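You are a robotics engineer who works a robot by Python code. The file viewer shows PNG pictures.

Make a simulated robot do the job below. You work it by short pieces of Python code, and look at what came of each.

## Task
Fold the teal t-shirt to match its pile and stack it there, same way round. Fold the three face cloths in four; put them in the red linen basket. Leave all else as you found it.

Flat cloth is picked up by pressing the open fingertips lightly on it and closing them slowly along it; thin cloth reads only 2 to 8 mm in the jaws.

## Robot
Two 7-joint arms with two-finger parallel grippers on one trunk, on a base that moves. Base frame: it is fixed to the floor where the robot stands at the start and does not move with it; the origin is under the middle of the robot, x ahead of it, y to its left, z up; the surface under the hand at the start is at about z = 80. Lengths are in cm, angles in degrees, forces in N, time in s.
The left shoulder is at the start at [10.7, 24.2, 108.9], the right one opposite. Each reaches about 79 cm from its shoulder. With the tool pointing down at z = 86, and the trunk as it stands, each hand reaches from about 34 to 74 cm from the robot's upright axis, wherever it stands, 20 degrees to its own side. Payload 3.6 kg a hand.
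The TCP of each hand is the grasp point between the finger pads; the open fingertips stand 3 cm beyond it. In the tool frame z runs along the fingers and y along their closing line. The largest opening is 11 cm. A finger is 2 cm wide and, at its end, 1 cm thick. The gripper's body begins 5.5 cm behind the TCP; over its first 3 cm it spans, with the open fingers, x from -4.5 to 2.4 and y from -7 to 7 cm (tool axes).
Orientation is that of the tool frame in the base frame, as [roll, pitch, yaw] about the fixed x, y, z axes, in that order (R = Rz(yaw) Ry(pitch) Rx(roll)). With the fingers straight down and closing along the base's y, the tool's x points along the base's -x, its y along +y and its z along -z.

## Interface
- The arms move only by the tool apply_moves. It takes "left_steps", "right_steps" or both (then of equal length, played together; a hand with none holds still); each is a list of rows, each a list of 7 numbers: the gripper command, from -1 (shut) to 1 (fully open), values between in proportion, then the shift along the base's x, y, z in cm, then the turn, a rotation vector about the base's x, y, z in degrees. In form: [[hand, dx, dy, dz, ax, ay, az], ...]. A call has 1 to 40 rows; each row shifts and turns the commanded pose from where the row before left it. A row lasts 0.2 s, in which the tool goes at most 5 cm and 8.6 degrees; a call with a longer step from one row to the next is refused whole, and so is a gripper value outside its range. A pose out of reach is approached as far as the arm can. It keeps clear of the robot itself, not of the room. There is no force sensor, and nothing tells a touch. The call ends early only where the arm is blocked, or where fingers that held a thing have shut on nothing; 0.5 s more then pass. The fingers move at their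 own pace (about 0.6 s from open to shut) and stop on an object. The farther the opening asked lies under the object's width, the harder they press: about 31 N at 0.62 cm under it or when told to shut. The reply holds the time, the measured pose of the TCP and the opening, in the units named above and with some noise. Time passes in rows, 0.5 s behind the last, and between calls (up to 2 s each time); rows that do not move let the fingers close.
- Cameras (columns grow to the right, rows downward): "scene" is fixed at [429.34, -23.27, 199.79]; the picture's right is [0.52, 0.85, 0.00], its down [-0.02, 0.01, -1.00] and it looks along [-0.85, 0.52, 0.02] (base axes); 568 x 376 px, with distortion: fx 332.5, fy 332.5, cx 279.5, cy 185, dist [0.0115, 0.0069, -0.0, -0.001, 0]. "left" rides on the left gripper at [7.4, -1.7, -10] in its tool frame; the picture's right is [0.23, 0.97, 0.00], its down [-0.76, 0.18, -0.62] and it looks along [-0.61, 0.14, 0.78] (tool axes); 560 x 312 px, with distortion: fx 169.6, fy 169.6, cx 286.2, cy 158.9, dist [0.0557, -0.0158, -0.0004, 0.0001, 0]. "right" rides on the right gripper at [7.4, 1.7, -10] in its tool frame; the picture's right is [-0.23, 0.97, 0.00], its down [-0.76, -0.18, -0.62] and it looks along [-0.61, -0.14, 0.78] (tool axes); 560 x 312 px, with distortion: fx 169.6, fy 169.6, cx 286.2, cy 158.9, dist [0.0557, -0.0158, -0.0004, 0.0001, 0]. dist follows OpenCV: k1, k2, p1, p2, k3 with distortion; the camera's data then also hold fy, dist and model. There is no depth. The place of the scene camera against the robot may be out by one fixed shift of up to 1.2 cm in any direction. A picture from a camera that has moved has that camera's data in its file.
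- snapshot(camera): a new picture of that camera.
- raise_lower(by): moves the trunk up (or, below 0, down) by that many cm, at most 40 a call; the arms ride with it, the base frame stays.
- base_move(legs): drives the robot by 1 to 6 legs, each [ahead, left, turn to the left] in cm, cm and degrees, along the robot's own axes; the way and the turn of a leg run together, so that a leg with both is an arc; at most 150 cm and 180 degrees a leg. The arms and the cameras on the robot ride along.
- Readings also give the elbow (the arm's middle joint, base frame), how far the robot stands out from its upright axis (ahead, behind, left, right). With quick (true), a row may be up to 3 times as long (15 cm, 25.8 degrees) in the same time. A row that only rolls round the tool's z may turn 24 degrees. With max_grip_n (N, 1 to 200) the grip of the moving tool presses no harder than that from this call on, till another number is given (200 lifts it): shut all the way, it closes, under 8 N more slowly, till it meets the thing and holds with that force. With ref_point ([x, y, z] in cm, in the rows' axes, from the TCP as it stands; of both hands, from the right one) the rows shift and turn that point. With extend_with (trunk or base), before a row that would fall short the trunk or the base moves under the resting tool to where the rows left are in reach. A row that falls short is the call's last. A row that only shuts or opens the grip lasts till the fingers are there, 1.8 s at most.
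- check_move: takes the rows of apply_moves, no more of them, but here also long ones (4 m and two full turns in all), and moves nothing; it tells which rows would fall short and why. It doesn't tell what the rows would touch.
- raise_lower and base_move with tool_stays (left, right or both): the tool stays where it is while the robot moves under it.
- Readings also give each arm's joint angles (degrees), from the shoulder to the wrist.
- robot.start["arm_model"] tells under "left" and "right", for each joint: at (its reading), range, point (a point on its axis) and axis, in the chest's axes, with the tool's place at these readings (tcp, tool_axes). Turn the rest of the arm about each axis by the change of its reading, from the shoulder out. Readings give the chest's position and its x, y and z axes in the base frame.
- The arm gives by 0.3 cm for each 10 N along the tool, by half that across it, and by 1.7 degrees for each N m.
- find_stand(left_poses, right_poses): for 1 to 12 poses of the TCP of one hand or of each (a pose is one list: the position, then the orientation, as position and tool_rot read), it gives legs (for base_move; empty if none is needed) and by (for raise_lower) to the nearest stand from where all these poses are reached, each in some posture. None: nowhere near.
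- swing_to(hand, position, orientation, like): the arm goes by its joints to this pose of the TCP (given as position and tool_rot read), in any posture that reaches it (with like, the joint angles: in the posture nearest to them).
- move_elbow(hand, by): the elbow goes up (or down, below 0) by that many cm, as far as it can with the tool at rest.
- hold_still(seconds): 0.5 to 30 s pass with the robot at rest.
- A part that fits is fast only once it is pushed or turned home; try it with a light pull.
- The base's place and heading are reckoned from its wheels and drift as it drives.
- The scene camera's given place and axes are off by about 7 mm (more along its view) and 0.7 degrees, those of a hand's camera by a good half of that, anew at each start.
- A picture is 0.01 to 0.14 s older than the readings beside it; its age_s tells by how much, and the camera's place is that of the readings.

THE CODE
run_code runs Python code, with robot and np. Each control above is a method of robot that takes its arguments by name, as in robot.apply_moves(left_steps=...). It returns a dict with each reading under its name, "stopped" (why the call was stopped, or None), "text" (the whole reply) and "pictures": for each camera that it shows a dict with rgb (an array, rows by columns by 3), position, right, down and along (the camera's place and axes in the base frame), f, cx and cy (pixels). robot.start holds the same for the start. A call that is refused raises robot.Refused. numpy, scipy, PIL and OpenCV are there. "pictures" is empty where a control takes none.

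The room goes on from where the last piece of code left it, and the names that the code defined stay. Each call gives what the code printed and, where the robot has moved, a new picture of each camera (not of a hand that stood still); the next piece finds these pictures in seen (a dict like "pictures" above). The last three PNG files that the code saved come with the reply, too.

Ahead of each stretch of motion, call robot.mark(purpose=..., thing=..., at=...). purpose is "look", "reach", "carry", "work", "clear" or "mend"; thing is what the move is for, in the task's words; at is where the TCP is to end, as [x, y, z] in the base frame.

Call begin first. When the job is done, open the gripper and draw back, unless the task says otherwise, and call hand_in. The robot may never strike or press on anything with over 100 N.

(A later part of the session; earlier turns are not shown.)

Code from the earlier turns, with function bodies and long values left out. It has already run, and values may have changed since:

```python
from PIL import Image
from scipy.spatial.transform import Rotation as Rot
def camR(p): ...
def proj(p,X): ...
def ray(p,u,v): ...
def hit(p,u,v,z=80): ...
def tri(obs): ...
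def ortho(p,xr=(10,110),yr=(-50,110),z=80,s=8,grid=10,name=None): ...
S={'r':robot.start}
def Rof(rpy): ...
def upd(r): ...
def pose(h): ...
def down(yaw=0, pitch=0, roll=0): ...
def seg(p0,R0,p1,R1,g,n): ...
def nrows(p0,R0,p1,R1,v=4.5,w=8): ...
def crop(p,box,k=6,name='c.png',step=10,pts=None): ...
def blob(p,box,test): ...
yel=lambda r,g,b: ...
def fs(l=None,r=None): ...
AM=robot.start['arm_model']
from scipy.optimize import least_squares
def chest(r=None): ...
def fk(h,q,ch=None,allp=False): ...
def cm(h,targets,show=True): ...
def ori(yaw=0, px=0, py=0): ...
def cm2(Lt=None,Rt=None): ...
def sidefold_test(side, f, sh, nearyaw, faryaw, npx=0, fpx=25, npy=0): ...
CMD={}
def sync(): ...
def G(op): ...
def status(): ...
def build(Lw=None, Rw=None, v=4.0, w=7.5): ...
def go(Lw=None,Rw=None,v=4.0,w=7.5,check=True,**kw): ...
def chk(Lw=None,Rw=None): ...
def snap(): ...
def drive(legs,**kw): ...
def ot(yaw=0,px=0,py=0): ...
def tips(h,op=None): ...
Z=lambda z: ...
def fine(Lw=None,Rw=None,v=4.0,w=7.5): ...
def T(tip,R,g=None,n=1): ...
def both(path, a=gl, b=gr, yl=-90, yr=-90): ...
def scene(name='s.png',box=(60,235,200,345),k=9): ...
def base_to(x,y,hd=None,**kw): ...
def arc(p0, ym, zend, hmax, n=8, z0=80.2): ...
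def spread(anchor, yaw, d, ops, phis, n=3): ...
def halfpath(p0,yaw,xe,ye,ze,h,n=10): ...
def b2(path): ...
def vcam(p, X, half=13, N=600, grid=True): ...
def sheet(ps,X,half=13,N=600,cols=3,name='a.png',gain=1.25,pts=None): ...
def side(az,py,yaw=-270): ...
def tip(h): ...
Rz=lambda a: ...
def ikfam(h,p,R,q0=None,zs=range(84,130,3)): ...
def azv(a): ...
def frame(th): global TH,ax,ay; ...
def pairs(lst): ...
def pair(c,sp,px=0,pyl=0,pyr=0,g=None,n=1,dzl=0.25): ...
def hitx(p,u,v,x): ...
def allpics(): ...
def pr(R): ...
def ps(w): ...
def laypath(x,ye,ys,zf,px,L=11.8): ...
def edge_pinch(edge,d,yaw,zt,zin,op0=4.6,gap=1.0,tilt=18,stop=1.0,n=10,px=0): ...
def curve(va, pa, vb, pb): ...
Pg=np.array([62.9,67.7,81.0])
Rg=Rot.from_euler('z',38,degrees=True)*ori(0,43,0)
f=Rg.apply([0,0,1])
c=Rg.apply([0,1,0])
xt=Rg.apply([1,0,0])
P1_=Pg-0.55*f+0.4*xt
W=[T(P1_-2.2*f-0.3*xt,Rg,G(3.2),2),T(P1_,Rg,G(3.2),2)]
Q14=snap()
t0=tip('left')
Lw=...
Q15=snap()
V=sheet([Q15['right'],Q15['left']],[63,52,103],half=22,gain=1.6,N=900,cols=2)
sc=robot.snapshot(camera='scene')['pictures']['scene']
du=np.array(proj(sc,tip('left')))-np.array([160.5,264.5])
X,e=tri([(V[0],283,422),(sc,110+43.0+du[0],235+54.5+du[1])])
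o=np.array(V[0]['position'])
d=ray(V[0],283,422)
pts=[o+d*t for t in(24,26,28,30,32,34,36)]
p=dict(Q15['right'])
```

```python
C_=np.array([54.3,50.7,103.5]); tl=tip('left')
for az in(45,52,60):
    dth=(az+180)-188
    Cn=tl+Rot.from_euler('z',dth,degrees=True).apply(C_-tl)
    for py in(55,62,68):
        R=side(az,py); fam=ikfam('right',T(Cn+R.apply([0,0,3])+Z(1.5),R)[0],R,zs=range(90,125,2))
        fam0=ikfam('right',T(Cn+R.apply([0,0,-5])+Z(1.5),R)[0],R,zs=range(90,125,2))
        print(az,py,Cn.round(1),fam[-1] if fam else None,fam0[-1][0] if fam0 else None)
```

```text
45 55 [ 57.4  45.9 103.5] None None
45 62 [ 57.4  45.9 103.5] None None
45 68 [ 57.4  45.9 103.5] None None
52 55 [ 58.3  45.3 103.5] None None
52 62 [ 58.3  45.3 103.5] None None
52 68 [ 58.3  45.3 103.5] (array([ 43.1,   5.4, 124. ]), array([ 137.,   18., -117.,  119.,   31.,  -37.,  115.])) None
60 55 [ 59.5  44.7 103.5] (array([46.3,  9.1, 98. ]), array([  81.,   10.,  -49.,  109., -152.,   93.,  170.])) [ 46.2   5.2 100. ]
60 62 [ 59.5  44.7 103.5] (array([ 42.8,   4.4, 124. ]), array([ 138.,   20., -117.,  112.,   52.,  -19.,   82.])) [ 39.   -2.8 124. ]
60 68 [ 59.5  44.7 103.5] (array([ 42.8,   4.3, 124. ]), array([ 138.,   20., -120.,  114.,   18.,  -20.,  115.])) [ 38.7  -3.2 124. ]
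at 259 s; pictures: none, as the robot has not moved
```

```python
def ikj(h,p,R,j=6,val=171,q0=None):
    q0=np.array(q0 if q0 is not None else S['r'][h+'_joint angles'],float); rg=np.array(AM[h]['range'])
    def f(q):
        pos,Rt,pts=fk(h,q,allp=True)
        return np.r_[pos-p,30*Rot.from_matrix(Rt@R.as_matrix().T).as_rotvec(),0.3*(q[j]-val)]
    s=least_squares(f,np.clip(q0,rg[:,0]+.1,rg[:,1]-.1),bounds=(rg[:,0],rg[:,1]),max_nfev=200)
    return round(s.cost,2),np.round(fk(h,s.x,allp=True)[2][3],1),np.round(s.x)
for az in(52,60,70):
    Cn=tl+Rot.from_euler('z',az-8,degrees=True).apply(C_-tl)
    for py in(55,62):
        R=side(az,py)
        print(az,py,ikj('right',T(Cn+R.apply([0,0,3])+Z(1.5),R)[0],R),ikj('right',T(Cn+R.apply([0,0,-5])+Z(1.5),R)[0],R)[:2])
```

```text
52 55 (np.float64(0.76), array([46.1, 11.3, 96.8]), array([  79.,    6.,  -48.,  111., -164.,  103.,  172.])) (np.float64(0.12), array([46.6,  8.6, 98.9]))
52 62 (np.float64(1.91), array([44.9, 10.7, 94.2]), array([  74.,    7.,  -45.,  114., -164.,   95.,  172.])) (np.float64(0.85), array([45. ,  7.5, 95.5]))
60 55 (np.float64(0.0), array([46.4,  9. , 98.2]), array([  82.,   10.,  -50.,  109., -151.,   93.,  171.])) (np.float64(0.0), array([ 46.2,   4.8, 100.4]))
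60 62 (np.float64(0.0), array([45.1,  9. , 95.2]), array([  75.,   10.,  -47.,  112., -154.,   87.,  171.])) (np.float64(0.0), array([44.7,  4.5, 96.5]))
70 55 (np.float64(0.0), array([ 46.9,   3.7, 106.3]), array([  98.,   21.,  -69.,  101., -117.,   64.,  171.])) (np.float64(0.0), array([ 44. ,  -2.5, 111.7]))
70 62 (np.float64(0.0), array([ 46.2,   3.4, 102.6]), array([  91.,   22.,  -63.,  104., -122.,   61.,  171.])) (np.float64(0.0), array([ 43.7,  -3.1, 106. ]))
at 259 s; pictures: none, as the robot has not moved
```

```python
Rl=Rot.from_euler('z',62,degrees=True)*CMD['left'][1]
Cn=tl+Rot.from_euler('z',62,degrees=True).apply(C_-tl)
Rs=side(70,62); fs=Rs.apply([0,0,1])
Lw=[T(tl,Rl,-1,10)]; Rw=[T(Cn-6*fs+Z(0.5),Rs,G(3.2),10)]
print(Cn,fine(Lw,Rw))
robot.mark(purpose='reach',thing='second corner of the purple face cloth',at=[float(a) for a in Cn])
go(Lw,Rw)
print(S['r']['right_elbow'])
Q16=snap()
V=sheet([Q16['right'],Q16['left']],Cn,half=9,gain=1.6,N=800,cols=2,pts=[Cn]+tips('right'))
I=Image.new('RGB',(1120,1248));
I.paste(Image.fromarray(Q16['left']['rgb']).resize((1120,624),Image.BICUBIC),(0,0)); I.paste(Image.fromarray(Q16['right']['rgb']).resize((1120,624),Image.BICUBIC),(0,624)); I.save('c.png')
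```

```text
[ 60.95  44.24 103.5 ] every row is in reach
left [61.29, 52.3, 125.03] [153.2, 24.9, 151.4] op 0.25 err [-0.07 -0.04  0.11] q [155.4, 25.8, -99.6, 87.1, 142.8, -125.2, 78.2]
right [58.26, 36.85, 108.19] [-179.7, 61.8, -109.6] op 3.2 err [ 0.03  0.08 -0.04] q [79.8, 25.3, -41.5, 114.7, -126.9, 83.5, 159.6]
base [7.22, 37.67, -1.7] chest [15.88, 37.47, 108.86] t 263.2
[43.99, 0.91, 98.3]
at 263 s; pictures: scene, right, left, a.png, c.png
```

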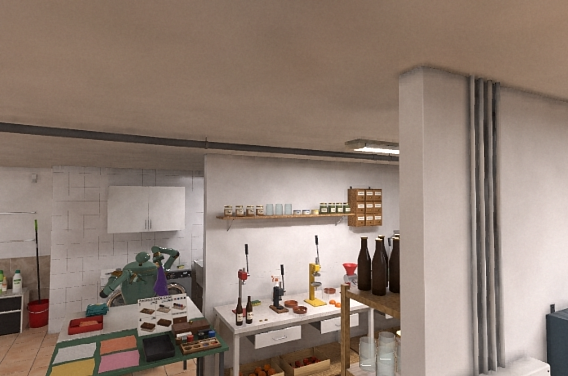

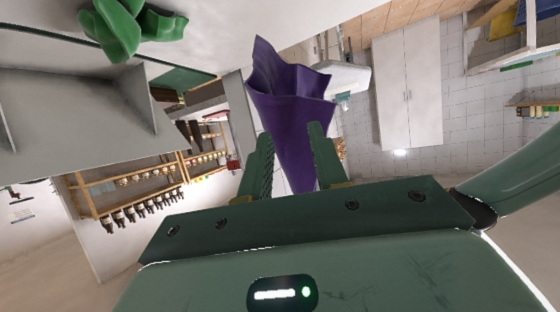

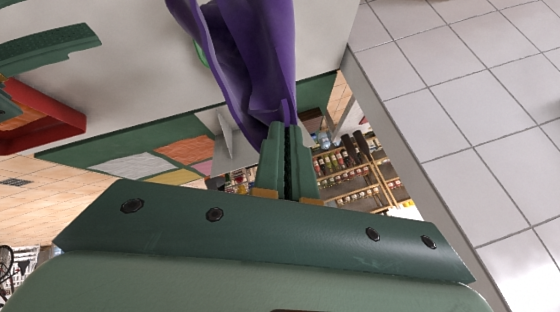

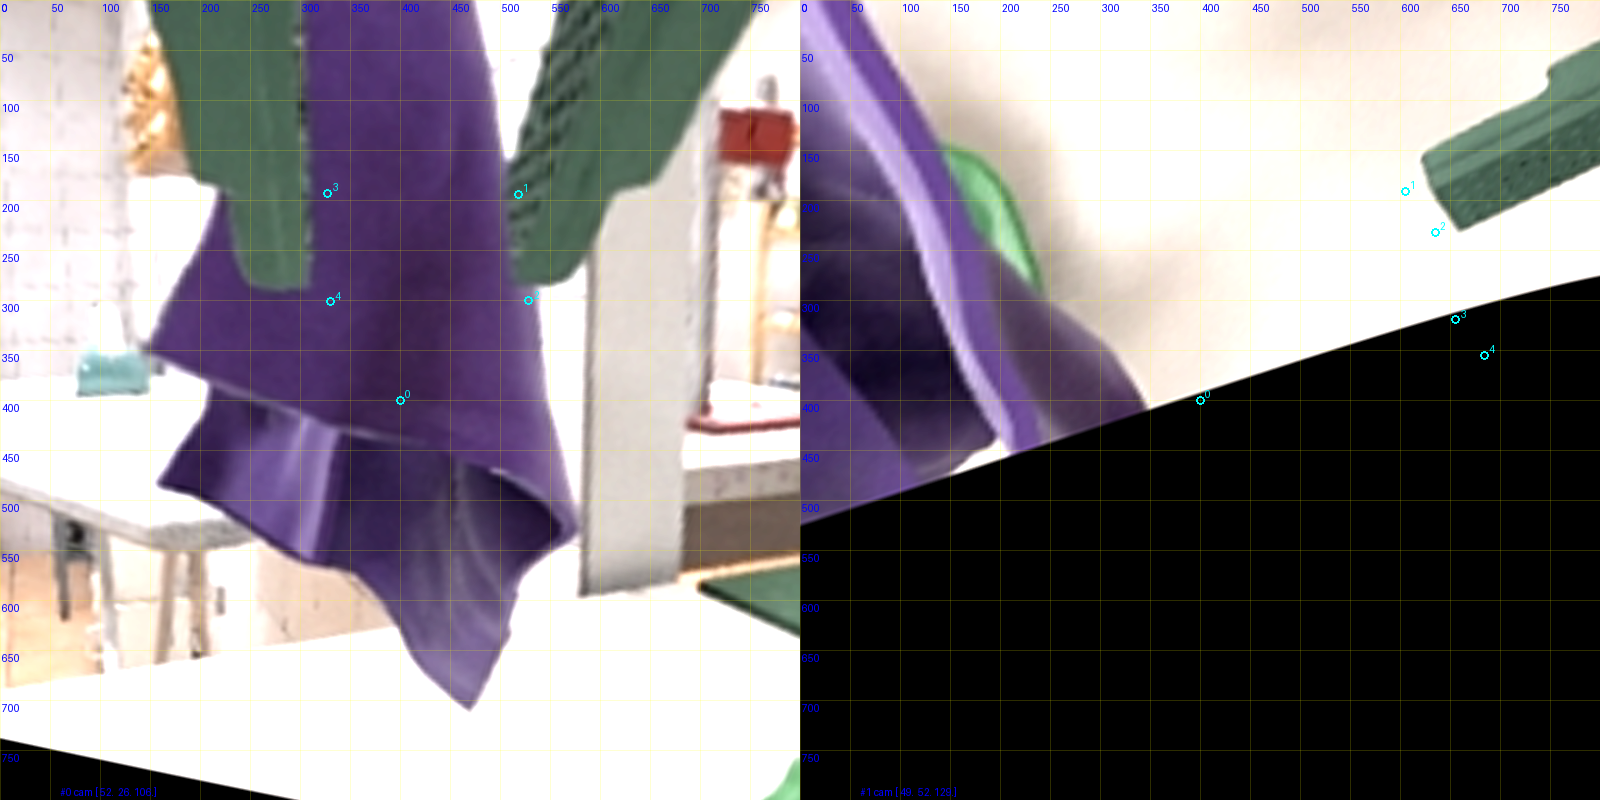

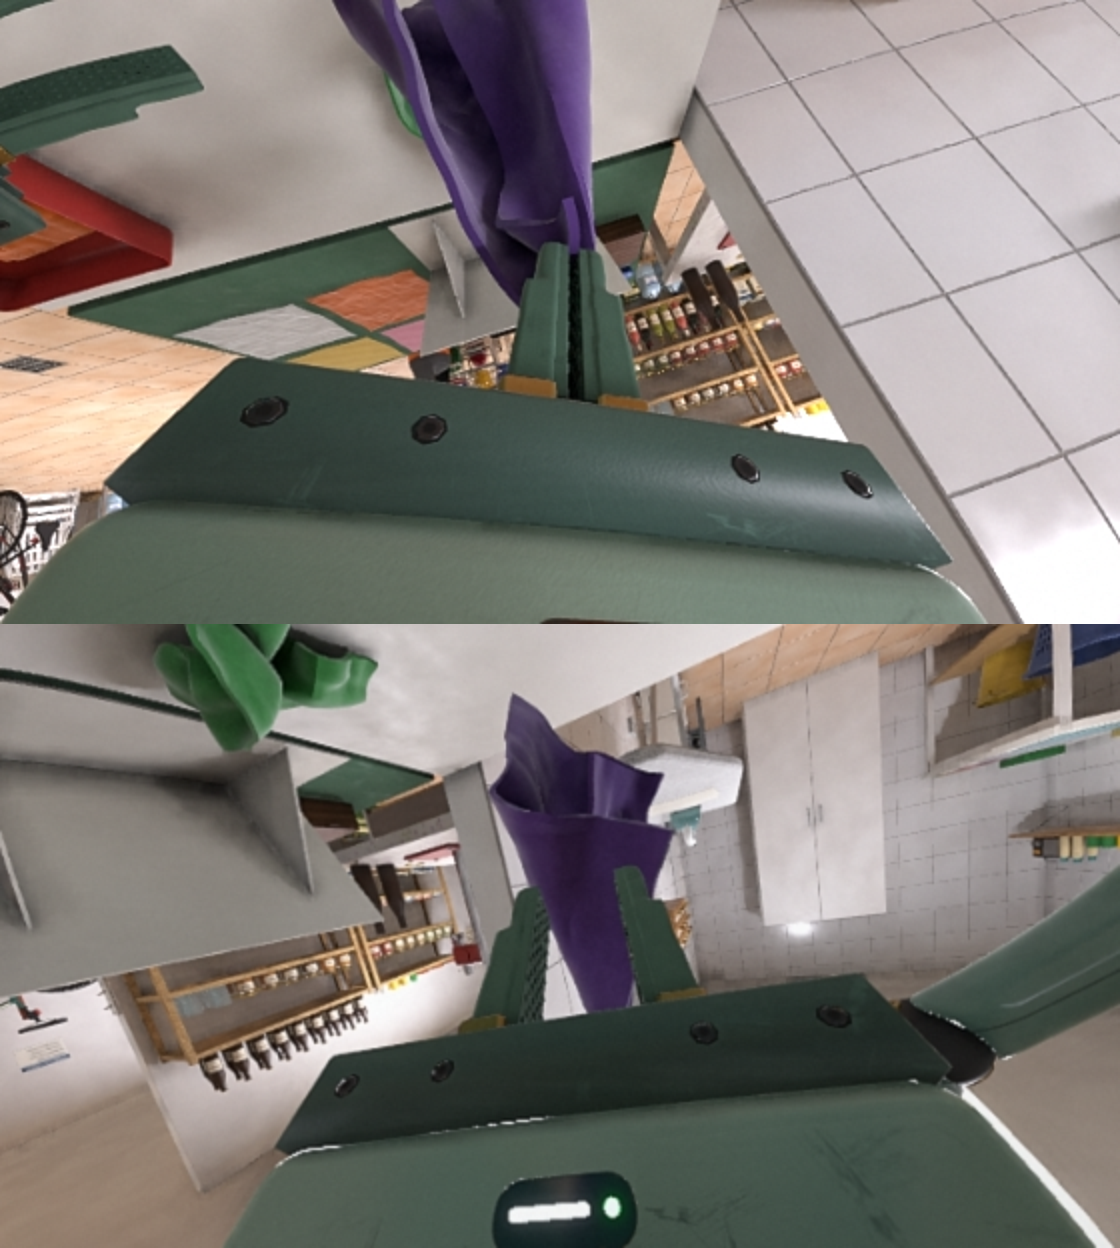

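```python
Q17=snap()
V=sheet([Q17['right'],Q17['left'],Q16['right'],Q15['right']],[59,48,102],half=11,gain=1.6,N=800,cols=2,pts=[Cn,C_])
sc=scene('s.png',(110,235,190,320),10)
```

```text
at 266 s; pictures: a.png, s.png
```

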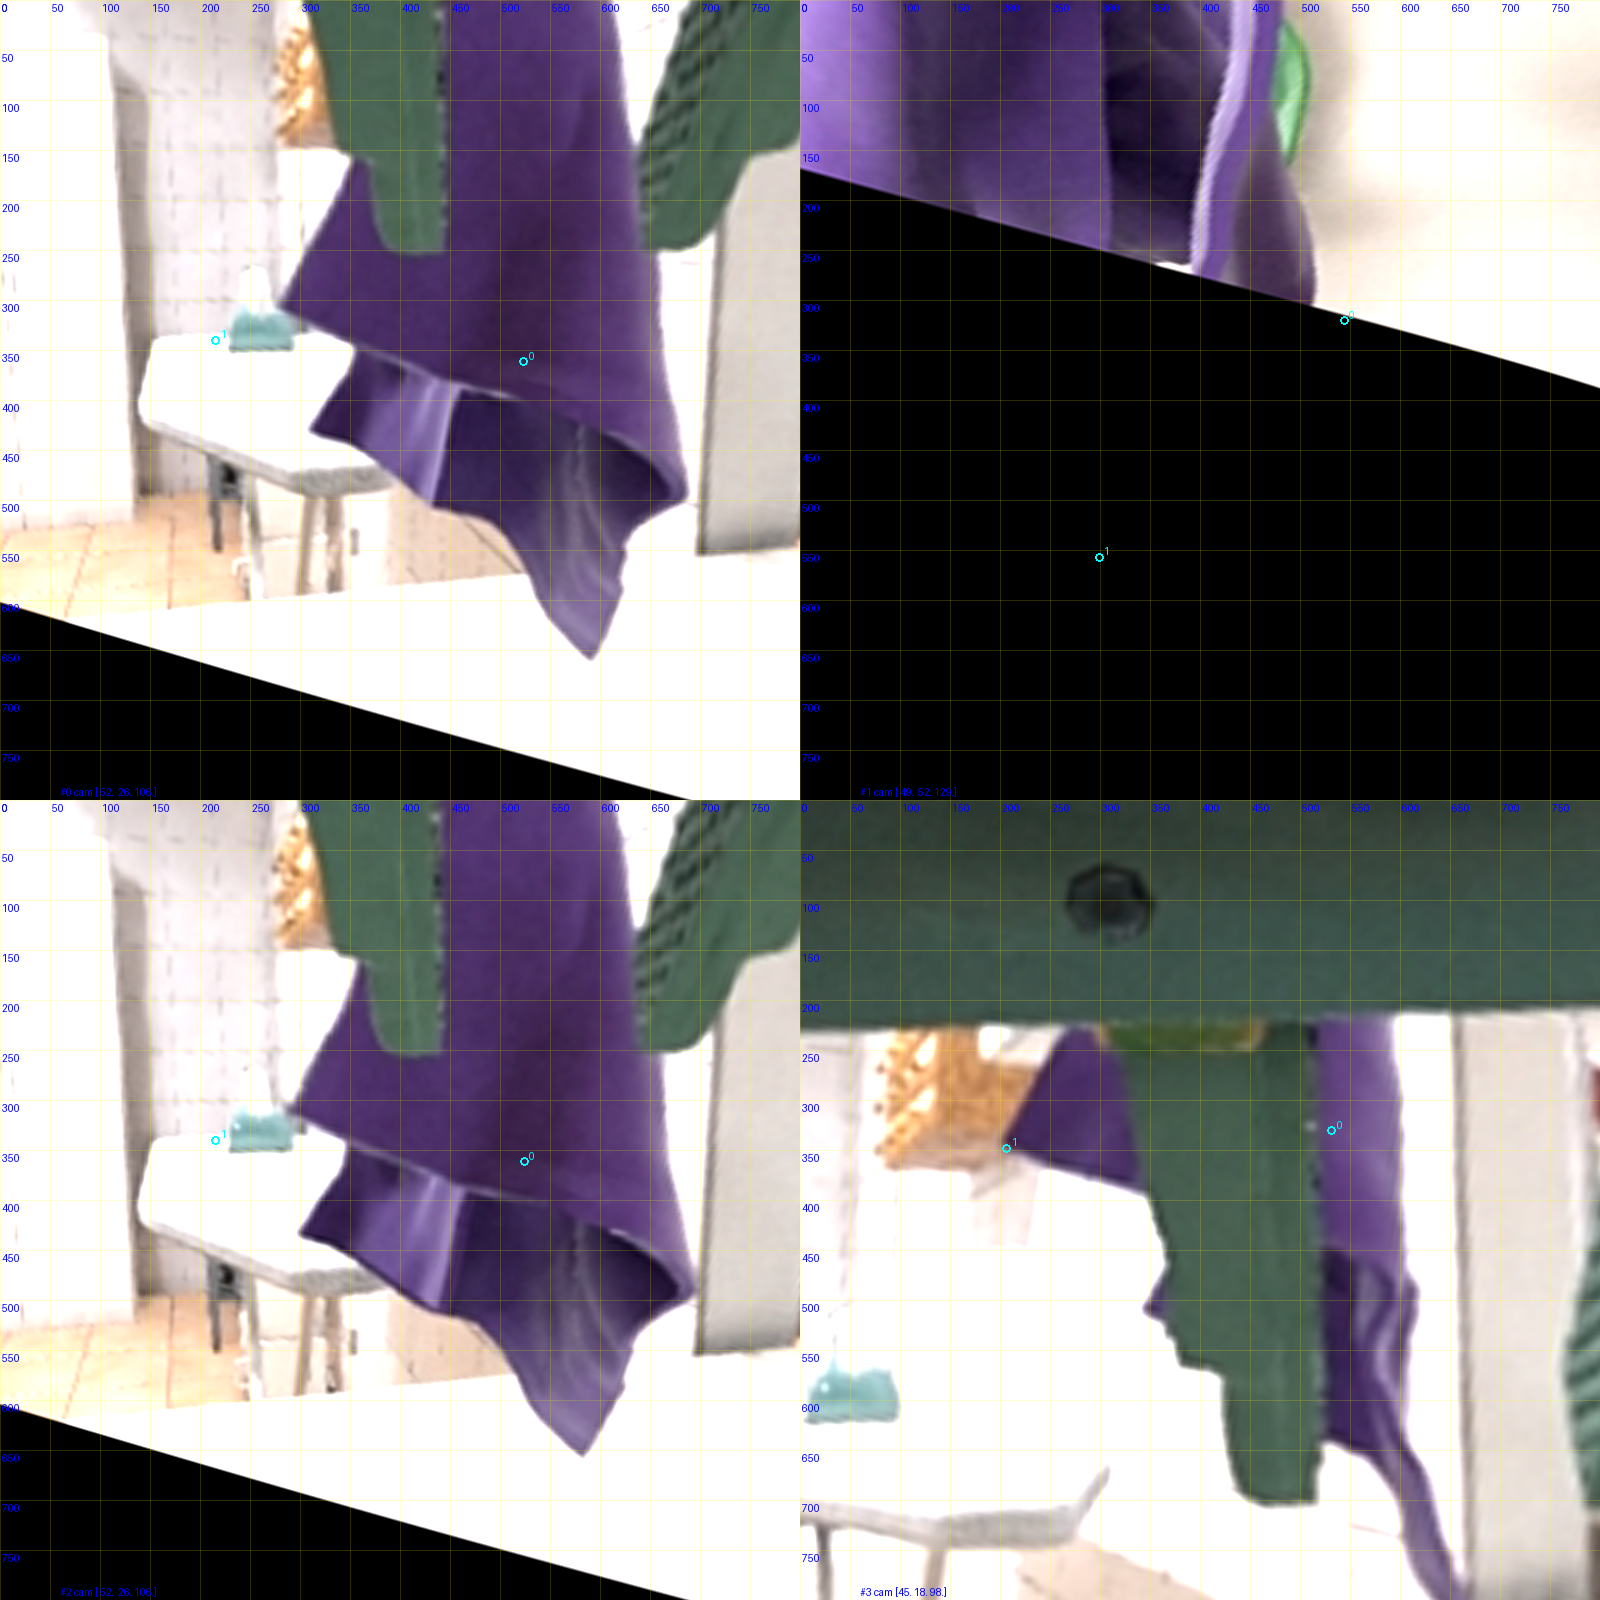

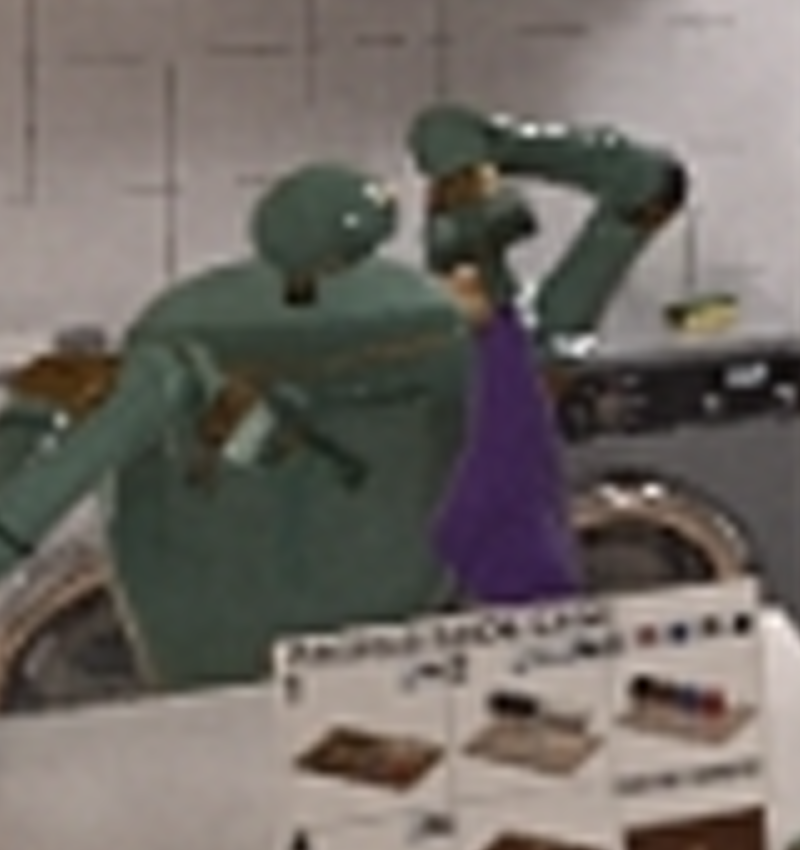

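```python
def turned(p,c,ang):
    R=Rot.from_euler('z',ang,degrees=True); q=dict(p)
    q['position']=c+R.apply(np.array(p['position'])-c)
    for k in('right','down','along'): q[k]=R.apply(p[k])
    return q
pa={'A':(361.6,165.2),'B':(335,144.7),'D':(284,111.5)}; pb={'A':(276,307),'B':(310,430),'D':(592,659)}
for ang in(20,40,62):
    q=turned(Q15['right'],tl,ang)
    for k in pa:
        X,e=tri([(q,*pa[k]),(V[0],*pb[k])]); d=X-tl
        print(ang,k,X.round(1),e,'dist %.1f r %.1f az %.0f'%(np.linalg.norm(d),np.hypot(*d[:2]),np.degrees(np.arctan2(d[1],d[0]))%360),np.round(proj(Q17['left'],X)),np.round(proj(turned(Q15['left'],tl,ang),X)))
```

```text
20 A [ 55.6  50.  104.2] [0.41, 0.41] dist 20.0 r 7.9 az 202 [172. -96.] [157. -22.]
20 B [59.4 60.3 98.9] [0.73, 0.73] dist 25.0 r 8.2 az 116 [281. -87.] [ 233. -142.]
20 D [70.9 57.5 88. ] [0.22, 0.22] dist 35.7 r 9.1 az 29 [256.  -8.] [273. -56.]
40 A [ 55.9  49.8 104.4] [0.11, 0.11] dist 19.7 r 7.8 az 204 [171. -90.] [158. -54.]
40 B [58.2 57.3 99.2] [0.01, 0.01] dist 24.2 r 6.5 az 138 [253. -96.] [ 229. -114.]
40 D [69.4 55.1 89.2] [0.01, 0.01] dist 33.9 r 6.7 az 18 [243. -11.] [253. -26.]
62 A [ 55.8  49.  104.6] [0.05, 0.05] dist 19.7 r 8.2 az 209 [161. -87.] [162. -90.]
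62 B [57.6 54.5 99.5] [0.34, 0.34] dist 23.7 r 5.6 az 164 [225. -97.] [226. -99.]
62 D [69.2 54.8 89.7] [0.21, 0.21] dist 33.5 r 6.5 az 16 [242. -10.] [242. -12.]
at 266 s; pictures: none, as the robot has not moved
```

```python
A0=np.array([55.8,49.0,104.6])
Rl2=Rot.from_euler('z',60,degrees=True)*Rl
tl2=tl+np.array([-1.5,0,0])
Cn=tl2+Rot.from_euler('z',60,degrees=True).apply(A0-tl)
Lw=[T(tl2,Rl2,-1,10)]; Rw=[T(Cn-5*fs+Z(0.3),Rs,G(3.2),10)]
t=fine(Lw,Rw); print(Cn,t)
if 'every' in t:
    go(Lw,Rw)
    print(S['r']['right_elbow'],S['r']['left_elbow'])
```

```text
[ 61.36  44.76 104.6 ] left hand would fall short: row 7, 8, 9, 10 (row 7: joint 5 at its end (1 is at the shoulder); short by 0.2 cm and 6.0 degrees; the last pose is in reach with the trunk moved by 5.0 cm; with extend_with the robot looks for a place from which the rows are in reach)
at 267 s; pictures: scene
```

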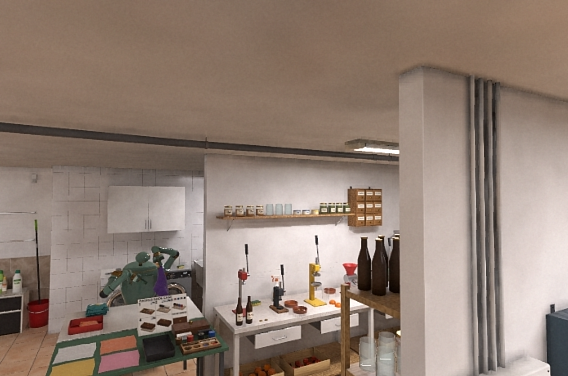

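```python
for ang in(50,60):
  for d in[(0,0,-3),(0,0,-5),(0,4,-3),(3,3,-2),(-3,4,-4),(3,0,-3)]:
    Rl2=Rot.from_euler('z',ang,degrees=True)*Rl; tl2=tl+np.array(d)
    print(ang,d,fine([T(tl2,Rl2,-1,10)],None)[:110])
```

```text
50 (0, 0, -3) left hand would fall short: row 9, 10 (row 9: joint 5 at its end (1 is at the shoulder); short by 0.3 cm and 4
50 (0, 0, -5) left hand would fall short: row 10 (row 10: joint 5 at its end (1 is at the shoulder); short by 0.5 cm and 4.0
50 (0, 4, -3) left hand would fall short: row 10 (row 10: joint 5 at its end (1 is at the shoulder); short by 0.4 cm and 5.0
50 (3, 3, -2) left hand would fall short: row 10 (row 10: joint 5 at its end (1 is at the shoulder); short by 0.3 cm and 4.0
50 (-3, 4, -4) left hand would fall short: row 10 (row 10: joint 1, 5 at its end (1 is at the shoulder); short by 0.4 cm and 
50 (3, 0, -3) left hand would fall short: row 10 (row 10: joint 5 at its end (1 is at the shoulder); short by 0.5 cm and 5.0
60 (0, 0, -3) left hand would fall short: row 8, 9, 10 (row 8: joint 5 at its end (1 is at the shoulder); short by 0.3 cm an
60 (0, 0, -5) left hand would fall short: row 8, 9, 10 (row 8: joint 5 at its end (1 is at the shoulder); short by 0.4 cm an
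60 (0, 4, -3) left hand would fall short: row 8, 9, 10 (row 8: joint 5 at its end (1 is at the shoulder); short by 0.3 cm an
60 (3, 3, -2) left hand would fall short: row 8, 9, 10 (row 8: joint 5 at its end (1 is at the shoulder); short by 0.3 cm an
60 (-3, 4, -4) left hand would fall short: row 8, 9, 10 (row 8: joint 5 at its end (1 is at the shoulder); short by 0.5 cm an
60 (3, 0, -3) left hand would fall short: row 8, 9, 10 (row 8: joint 5 at its end (1 is at the shoulder); short by 0.5 cm an
at 267 s; pictures: scene
```

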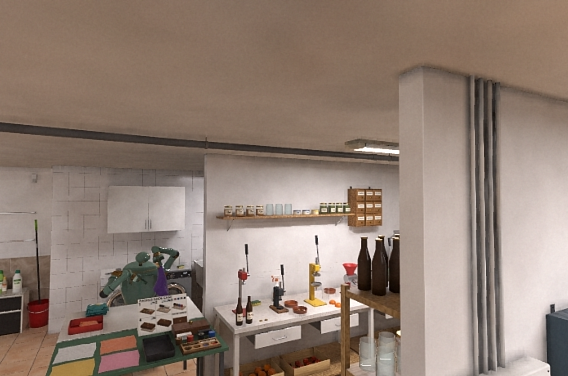

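```python
Rl2=Rot.from_euler('z',36,degrees=True)*Rl*Rot.from_euler('z',-22,degrees=True)
tl2=tl+np.array([0,0,-1.])
Cn=tl2+Rot.from_euler('z',57,degrees=True).apply(A0-tl)
Rs=side(66,60); fs=Rs.apply([0,0,1])
Lw=[T(tl2,Rl2,-1,9)]; Rw=[T(Cn-5.5*fs+Z(0.3),Rs,G(3.2),9)]
t=fine(Lw,Rw); print(Cn,t,Rl.apply([1,0,0]),Rl2.apply([1,0,0]),ikj('right',T(Cn+2*fs,Rs)[0],Rs))
if 'every' in t:
    go(Lw,Rw)
    print(S['r']['right_elbow'],S['r']['left_elbow'])
    Q18=snap()
    V=sheet([Q18['right'],Q18['left']],Cn,half=9,gain=1.6,N=800,cols=2,pts=[Cn]+tips('right'))
    I=Image.new('RGB',(1120,1248));
    I.paste(Image.fromarray(Q18['left']['rgb']).resize((1120,624),Image.BICUBIC),(0,0)); I.paste(Image.fromarray(Q18['right']['rgb']).resize((1120,624),Image.BICUBIC),(0,624)); I.save('c.png')
```

```text
[ 62.43  44.78 103.6 ] every row is in reach [-0.8   0.43 -0.42] [-0.72 -0.43 -0.55] (np.float64(0.0), array([ 46.2,   4.8, 100.6]), array([  87.,   19.,  -59.,  104., -131.,   69.,  171.]))
left [62.01, 51.5, 124.08] [164.6, 32.9, -148.8] op 0.25 err [-0.05 -0.    0.16] q [161.1, 7.9, -120.9, 69.7, 162.6, -134.9, 129.3]
right [59.42, 38.03, 108.17] [-179.9, 59.8, -113.8] op 3.2 err [-0.02 -0.03  0.02] q [82.4, 23.1, -44.3, 112.8, -132.1, 84.8, 164.2]
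base [7.22, 37.67, -1.7] chest [15.85, 37.48, 108.89] t 269.4
[44.89, 2.08, 99.3] [36.81, 62.91, 133.68]
at 269 s; pictures: scene, right, left, a.png, c.png
```

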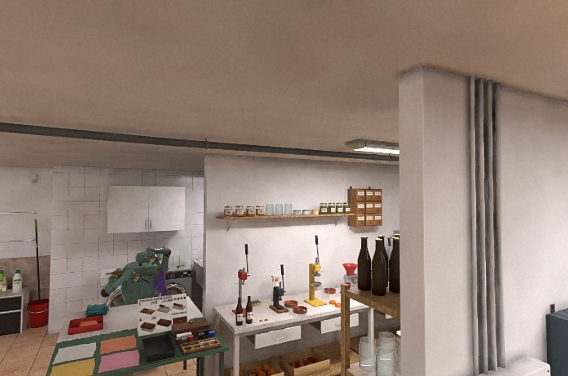

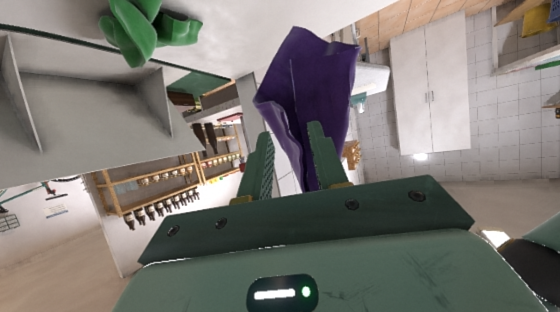

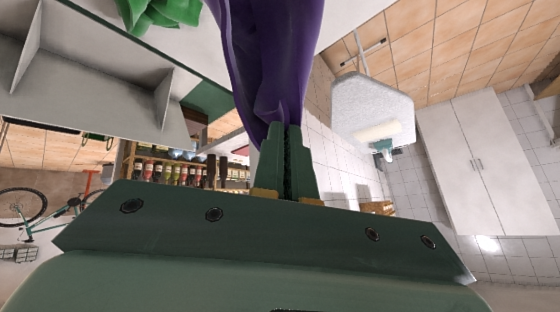

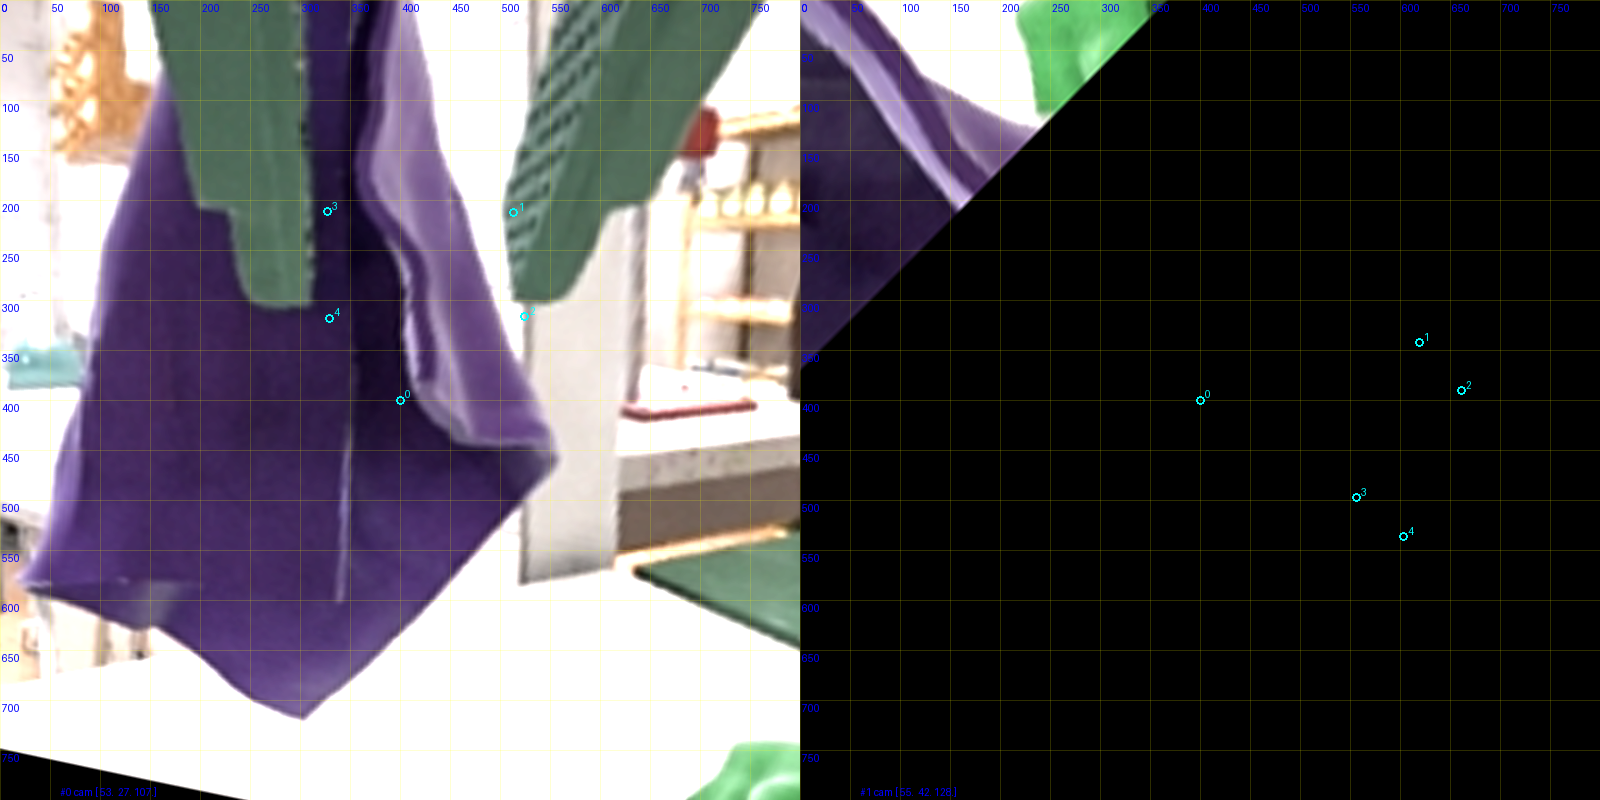

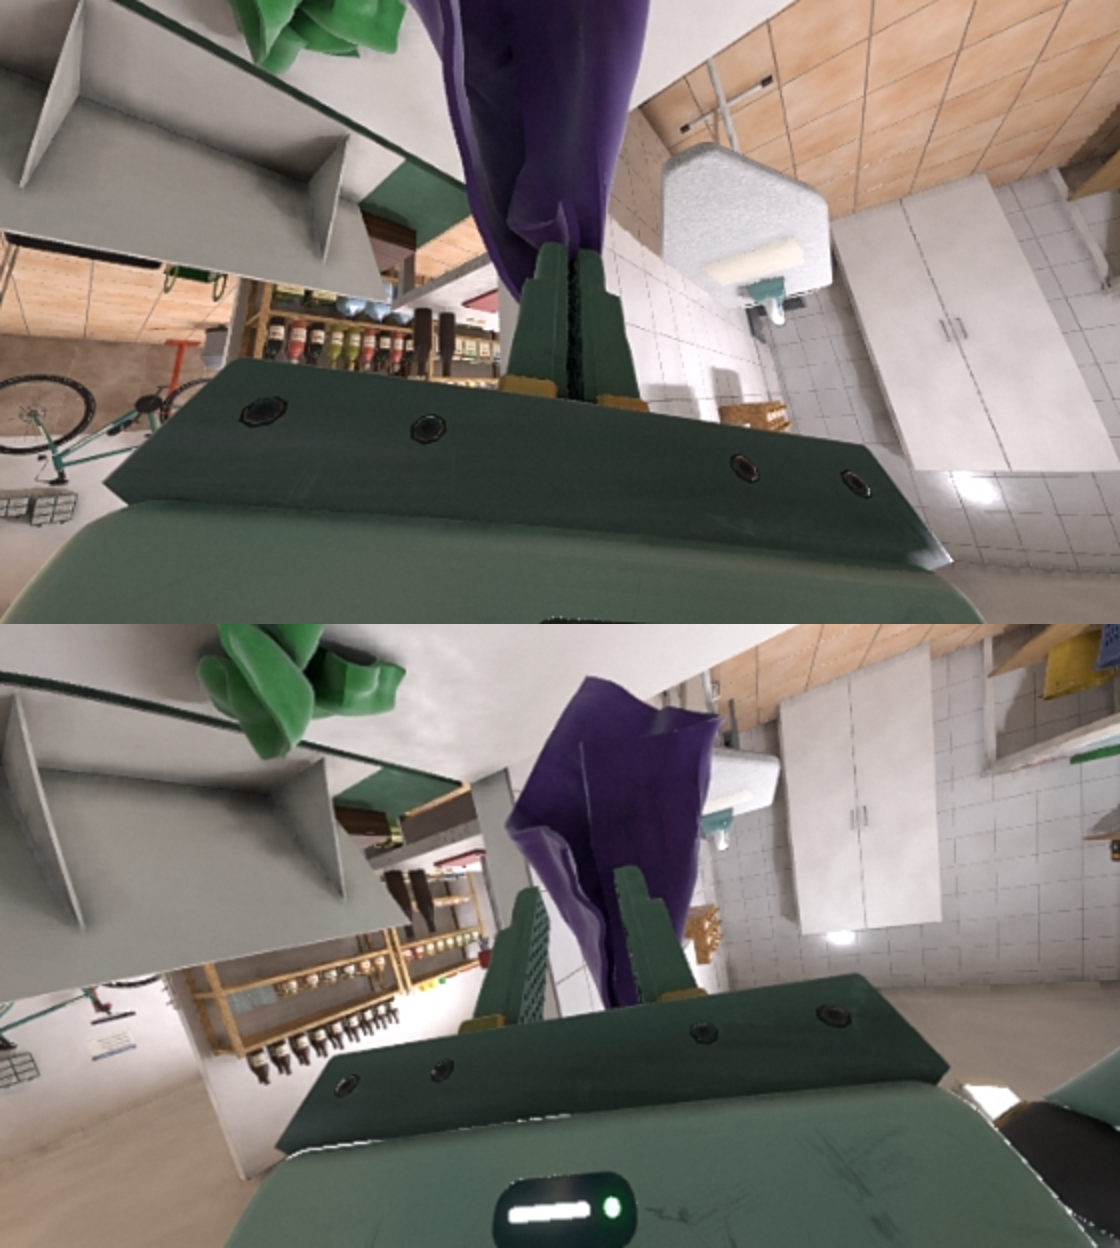

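```python
Q19=snap()
E=np.array([63.0,45.5,106.2])
go(None,[T(E-2.0*fs,Rs,G(3.2),3)])
Q20=snap()
V=sheet([Q19['right'],Q20['right']],Cn+Z(1),half=5,gain=1.8,N=800,cols=2,pts=[Cn,E])
```

```text
left [62.05, 51.48, 124.05] [164.5, 32.9, -148.9] op 0.25 err [-0.01 -0.02  0.13] q [161.1, 7.9, -120.9, 69.7, 162.5, -134.9, 129.2]
right [61.24, 41.54, 108.68] [-179.8, 59.8, -113.7] op 3.2 err [ 0.   -0.   -0.02] q [85.3, 17.0, -46.9, 105.7, -134.2, 83.6, 163.9]
base [7.22, 37.67, -1.7] chest [15.88, 37.47, 108.89] t 271.4
at 271 s; pictures: scene, right, a.png
```

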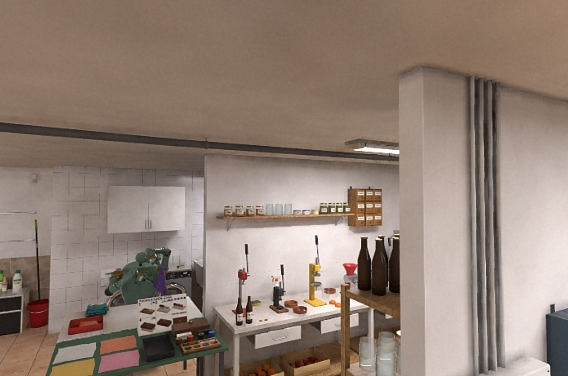

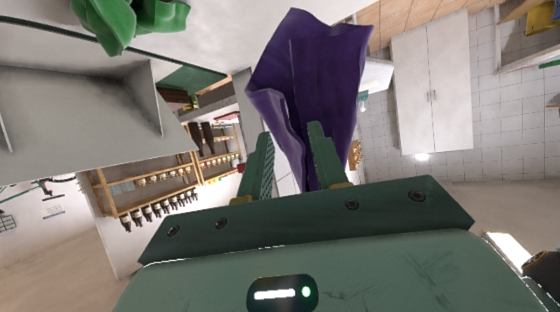

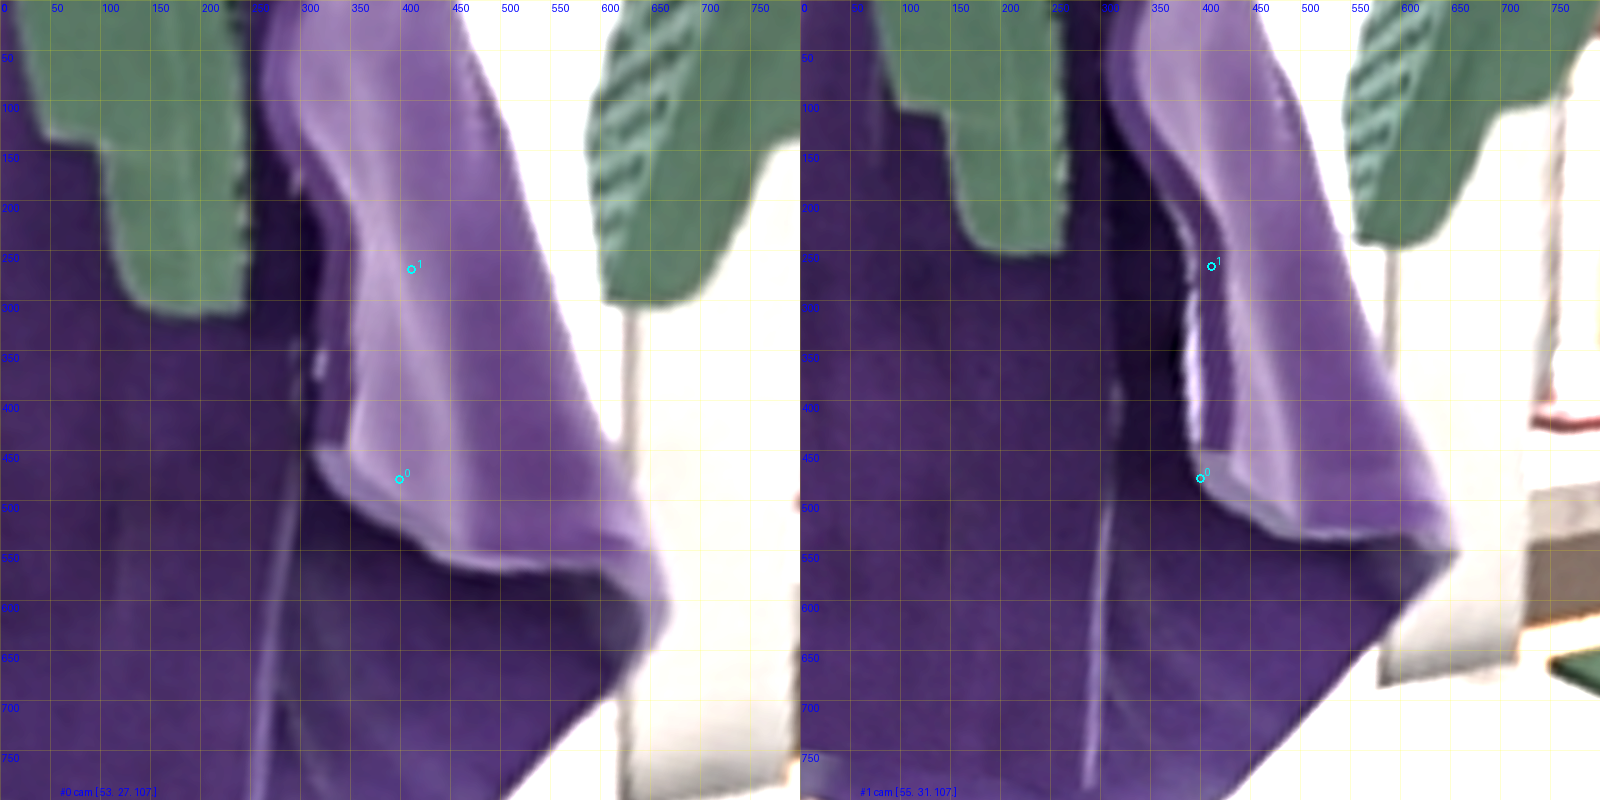

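```python
print(tri([(V[0],328,447),(V[1],415,452)]))
for v,a in((V[0],(328,447)),(V[1],(415,452))):
    d=ray(v,*a); print(np.round(v['position'],2),np.degrees(np.arcsin(d[2])),np.degrees(np.arctan2(d[1],d[0])))
ims=[robot.snapshot(camera='scene')['pictures']['scene'] for _ in range(5)]
sc=dict(ims[0]); sc['rgb']=np.clip(np.mean([i['rgb'] for i in ims],0)*1.7,0,255).astype(np.uint8)
crop(sc,(135,255,175,300),k=24,name='s.png',step=5,pts=[tip('right'),E,Cn,tip('left')])
Q21=snap()
V=sheet([Q21['right'],Q20['right']],Cn+Z(1),half=5,gain=1.8,N=800,cols=2,pts=[Cn,E])
```

```text
(array([ 58.27,  37.75, 105.38]), [0.38, 0.38])
[ 52.82  27.38 106.73] -7.790034087439995 63.684165883104825
[ 54.61  30.84 107.28] -11.811191304537772 60.02720948260143
at 272 s; pictures: s.png, a.png
```

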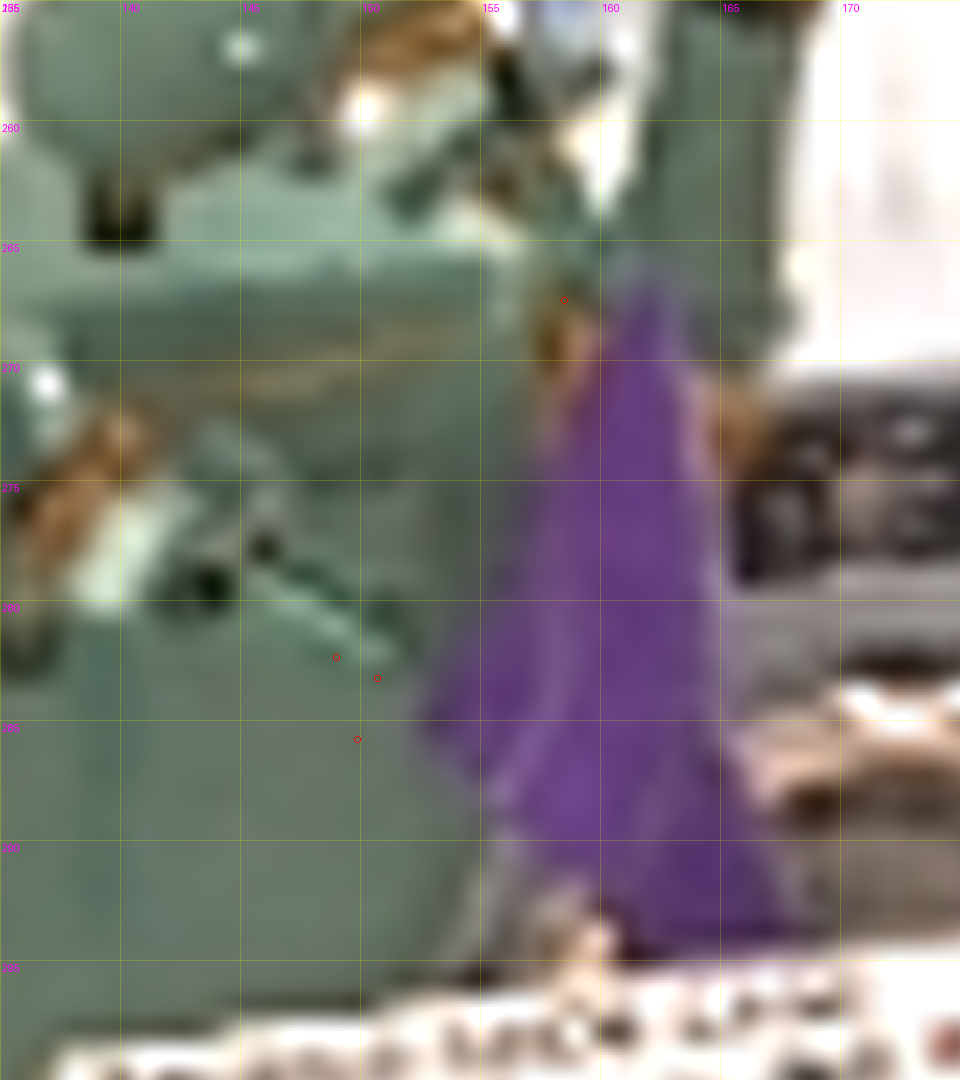

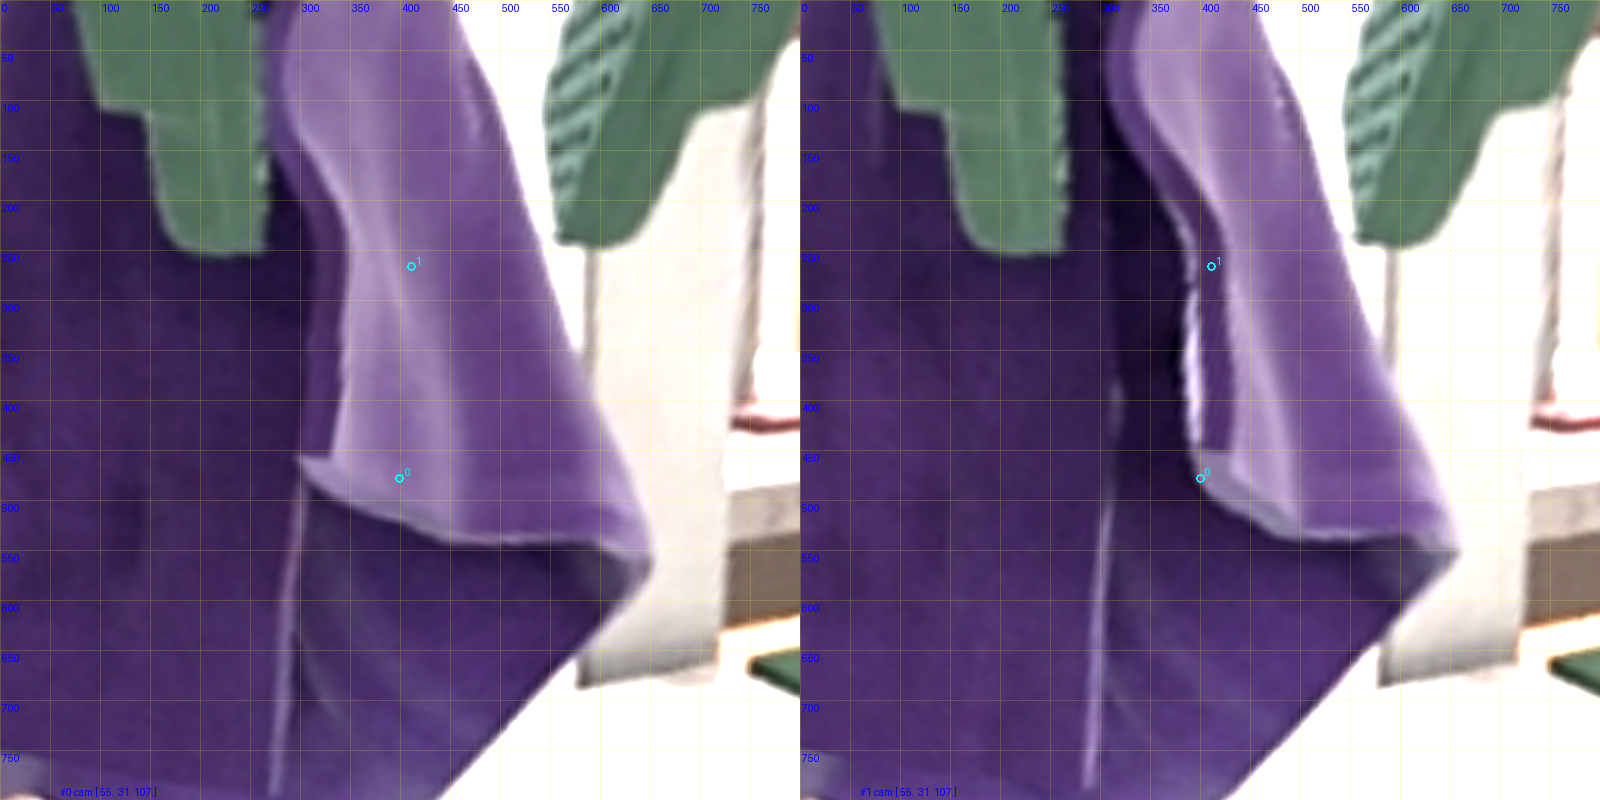

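```python
lat=np.array([-np.sin(np.radians(66)),np.cos(np.radians(66)),0])
P2_=E+2.3*fs+0.2*lat
go(None,[T(P2_,Rs,G(3.2),3),T(P2_,Rs,-1,4),T(P2_,Rs,-1,1)])
Q22=snap()
V=sheet([Q22['right']],P2_,half=6,gain=1.8,N=800,cols=1)
crop(dict(sc,rgb=np.clip(robot.snapshot(camera='scene')['pictures']['scene']['rgb']*1.7,0,255).astype(np.uint8)),(135,255,175,300),k=18,name='s.png',step=5)
```

```text
left [62.05, 51.49, 124.05] [164.5, 32.9, -148.9] op 0.25 err [-0.01 -0.01  0.13] q [161.1, 7.9, -120.9, 69.7, 162.5, -134.9, 129.2]
right [62.59, 45.04, 106.51] [179.9, 59.7, -113.9] op 0.32 err [ 0.02  0.01 -0.04] q [84.1, 11.7, -49.7, 100.2, -137.3, 80.2, 163.8]
base [7.22, 37.67, -1.7] chest [15.88, 37.48, 108.89] t 274.6
at 275 s; pictures: scene, right, a.png, s.png
```

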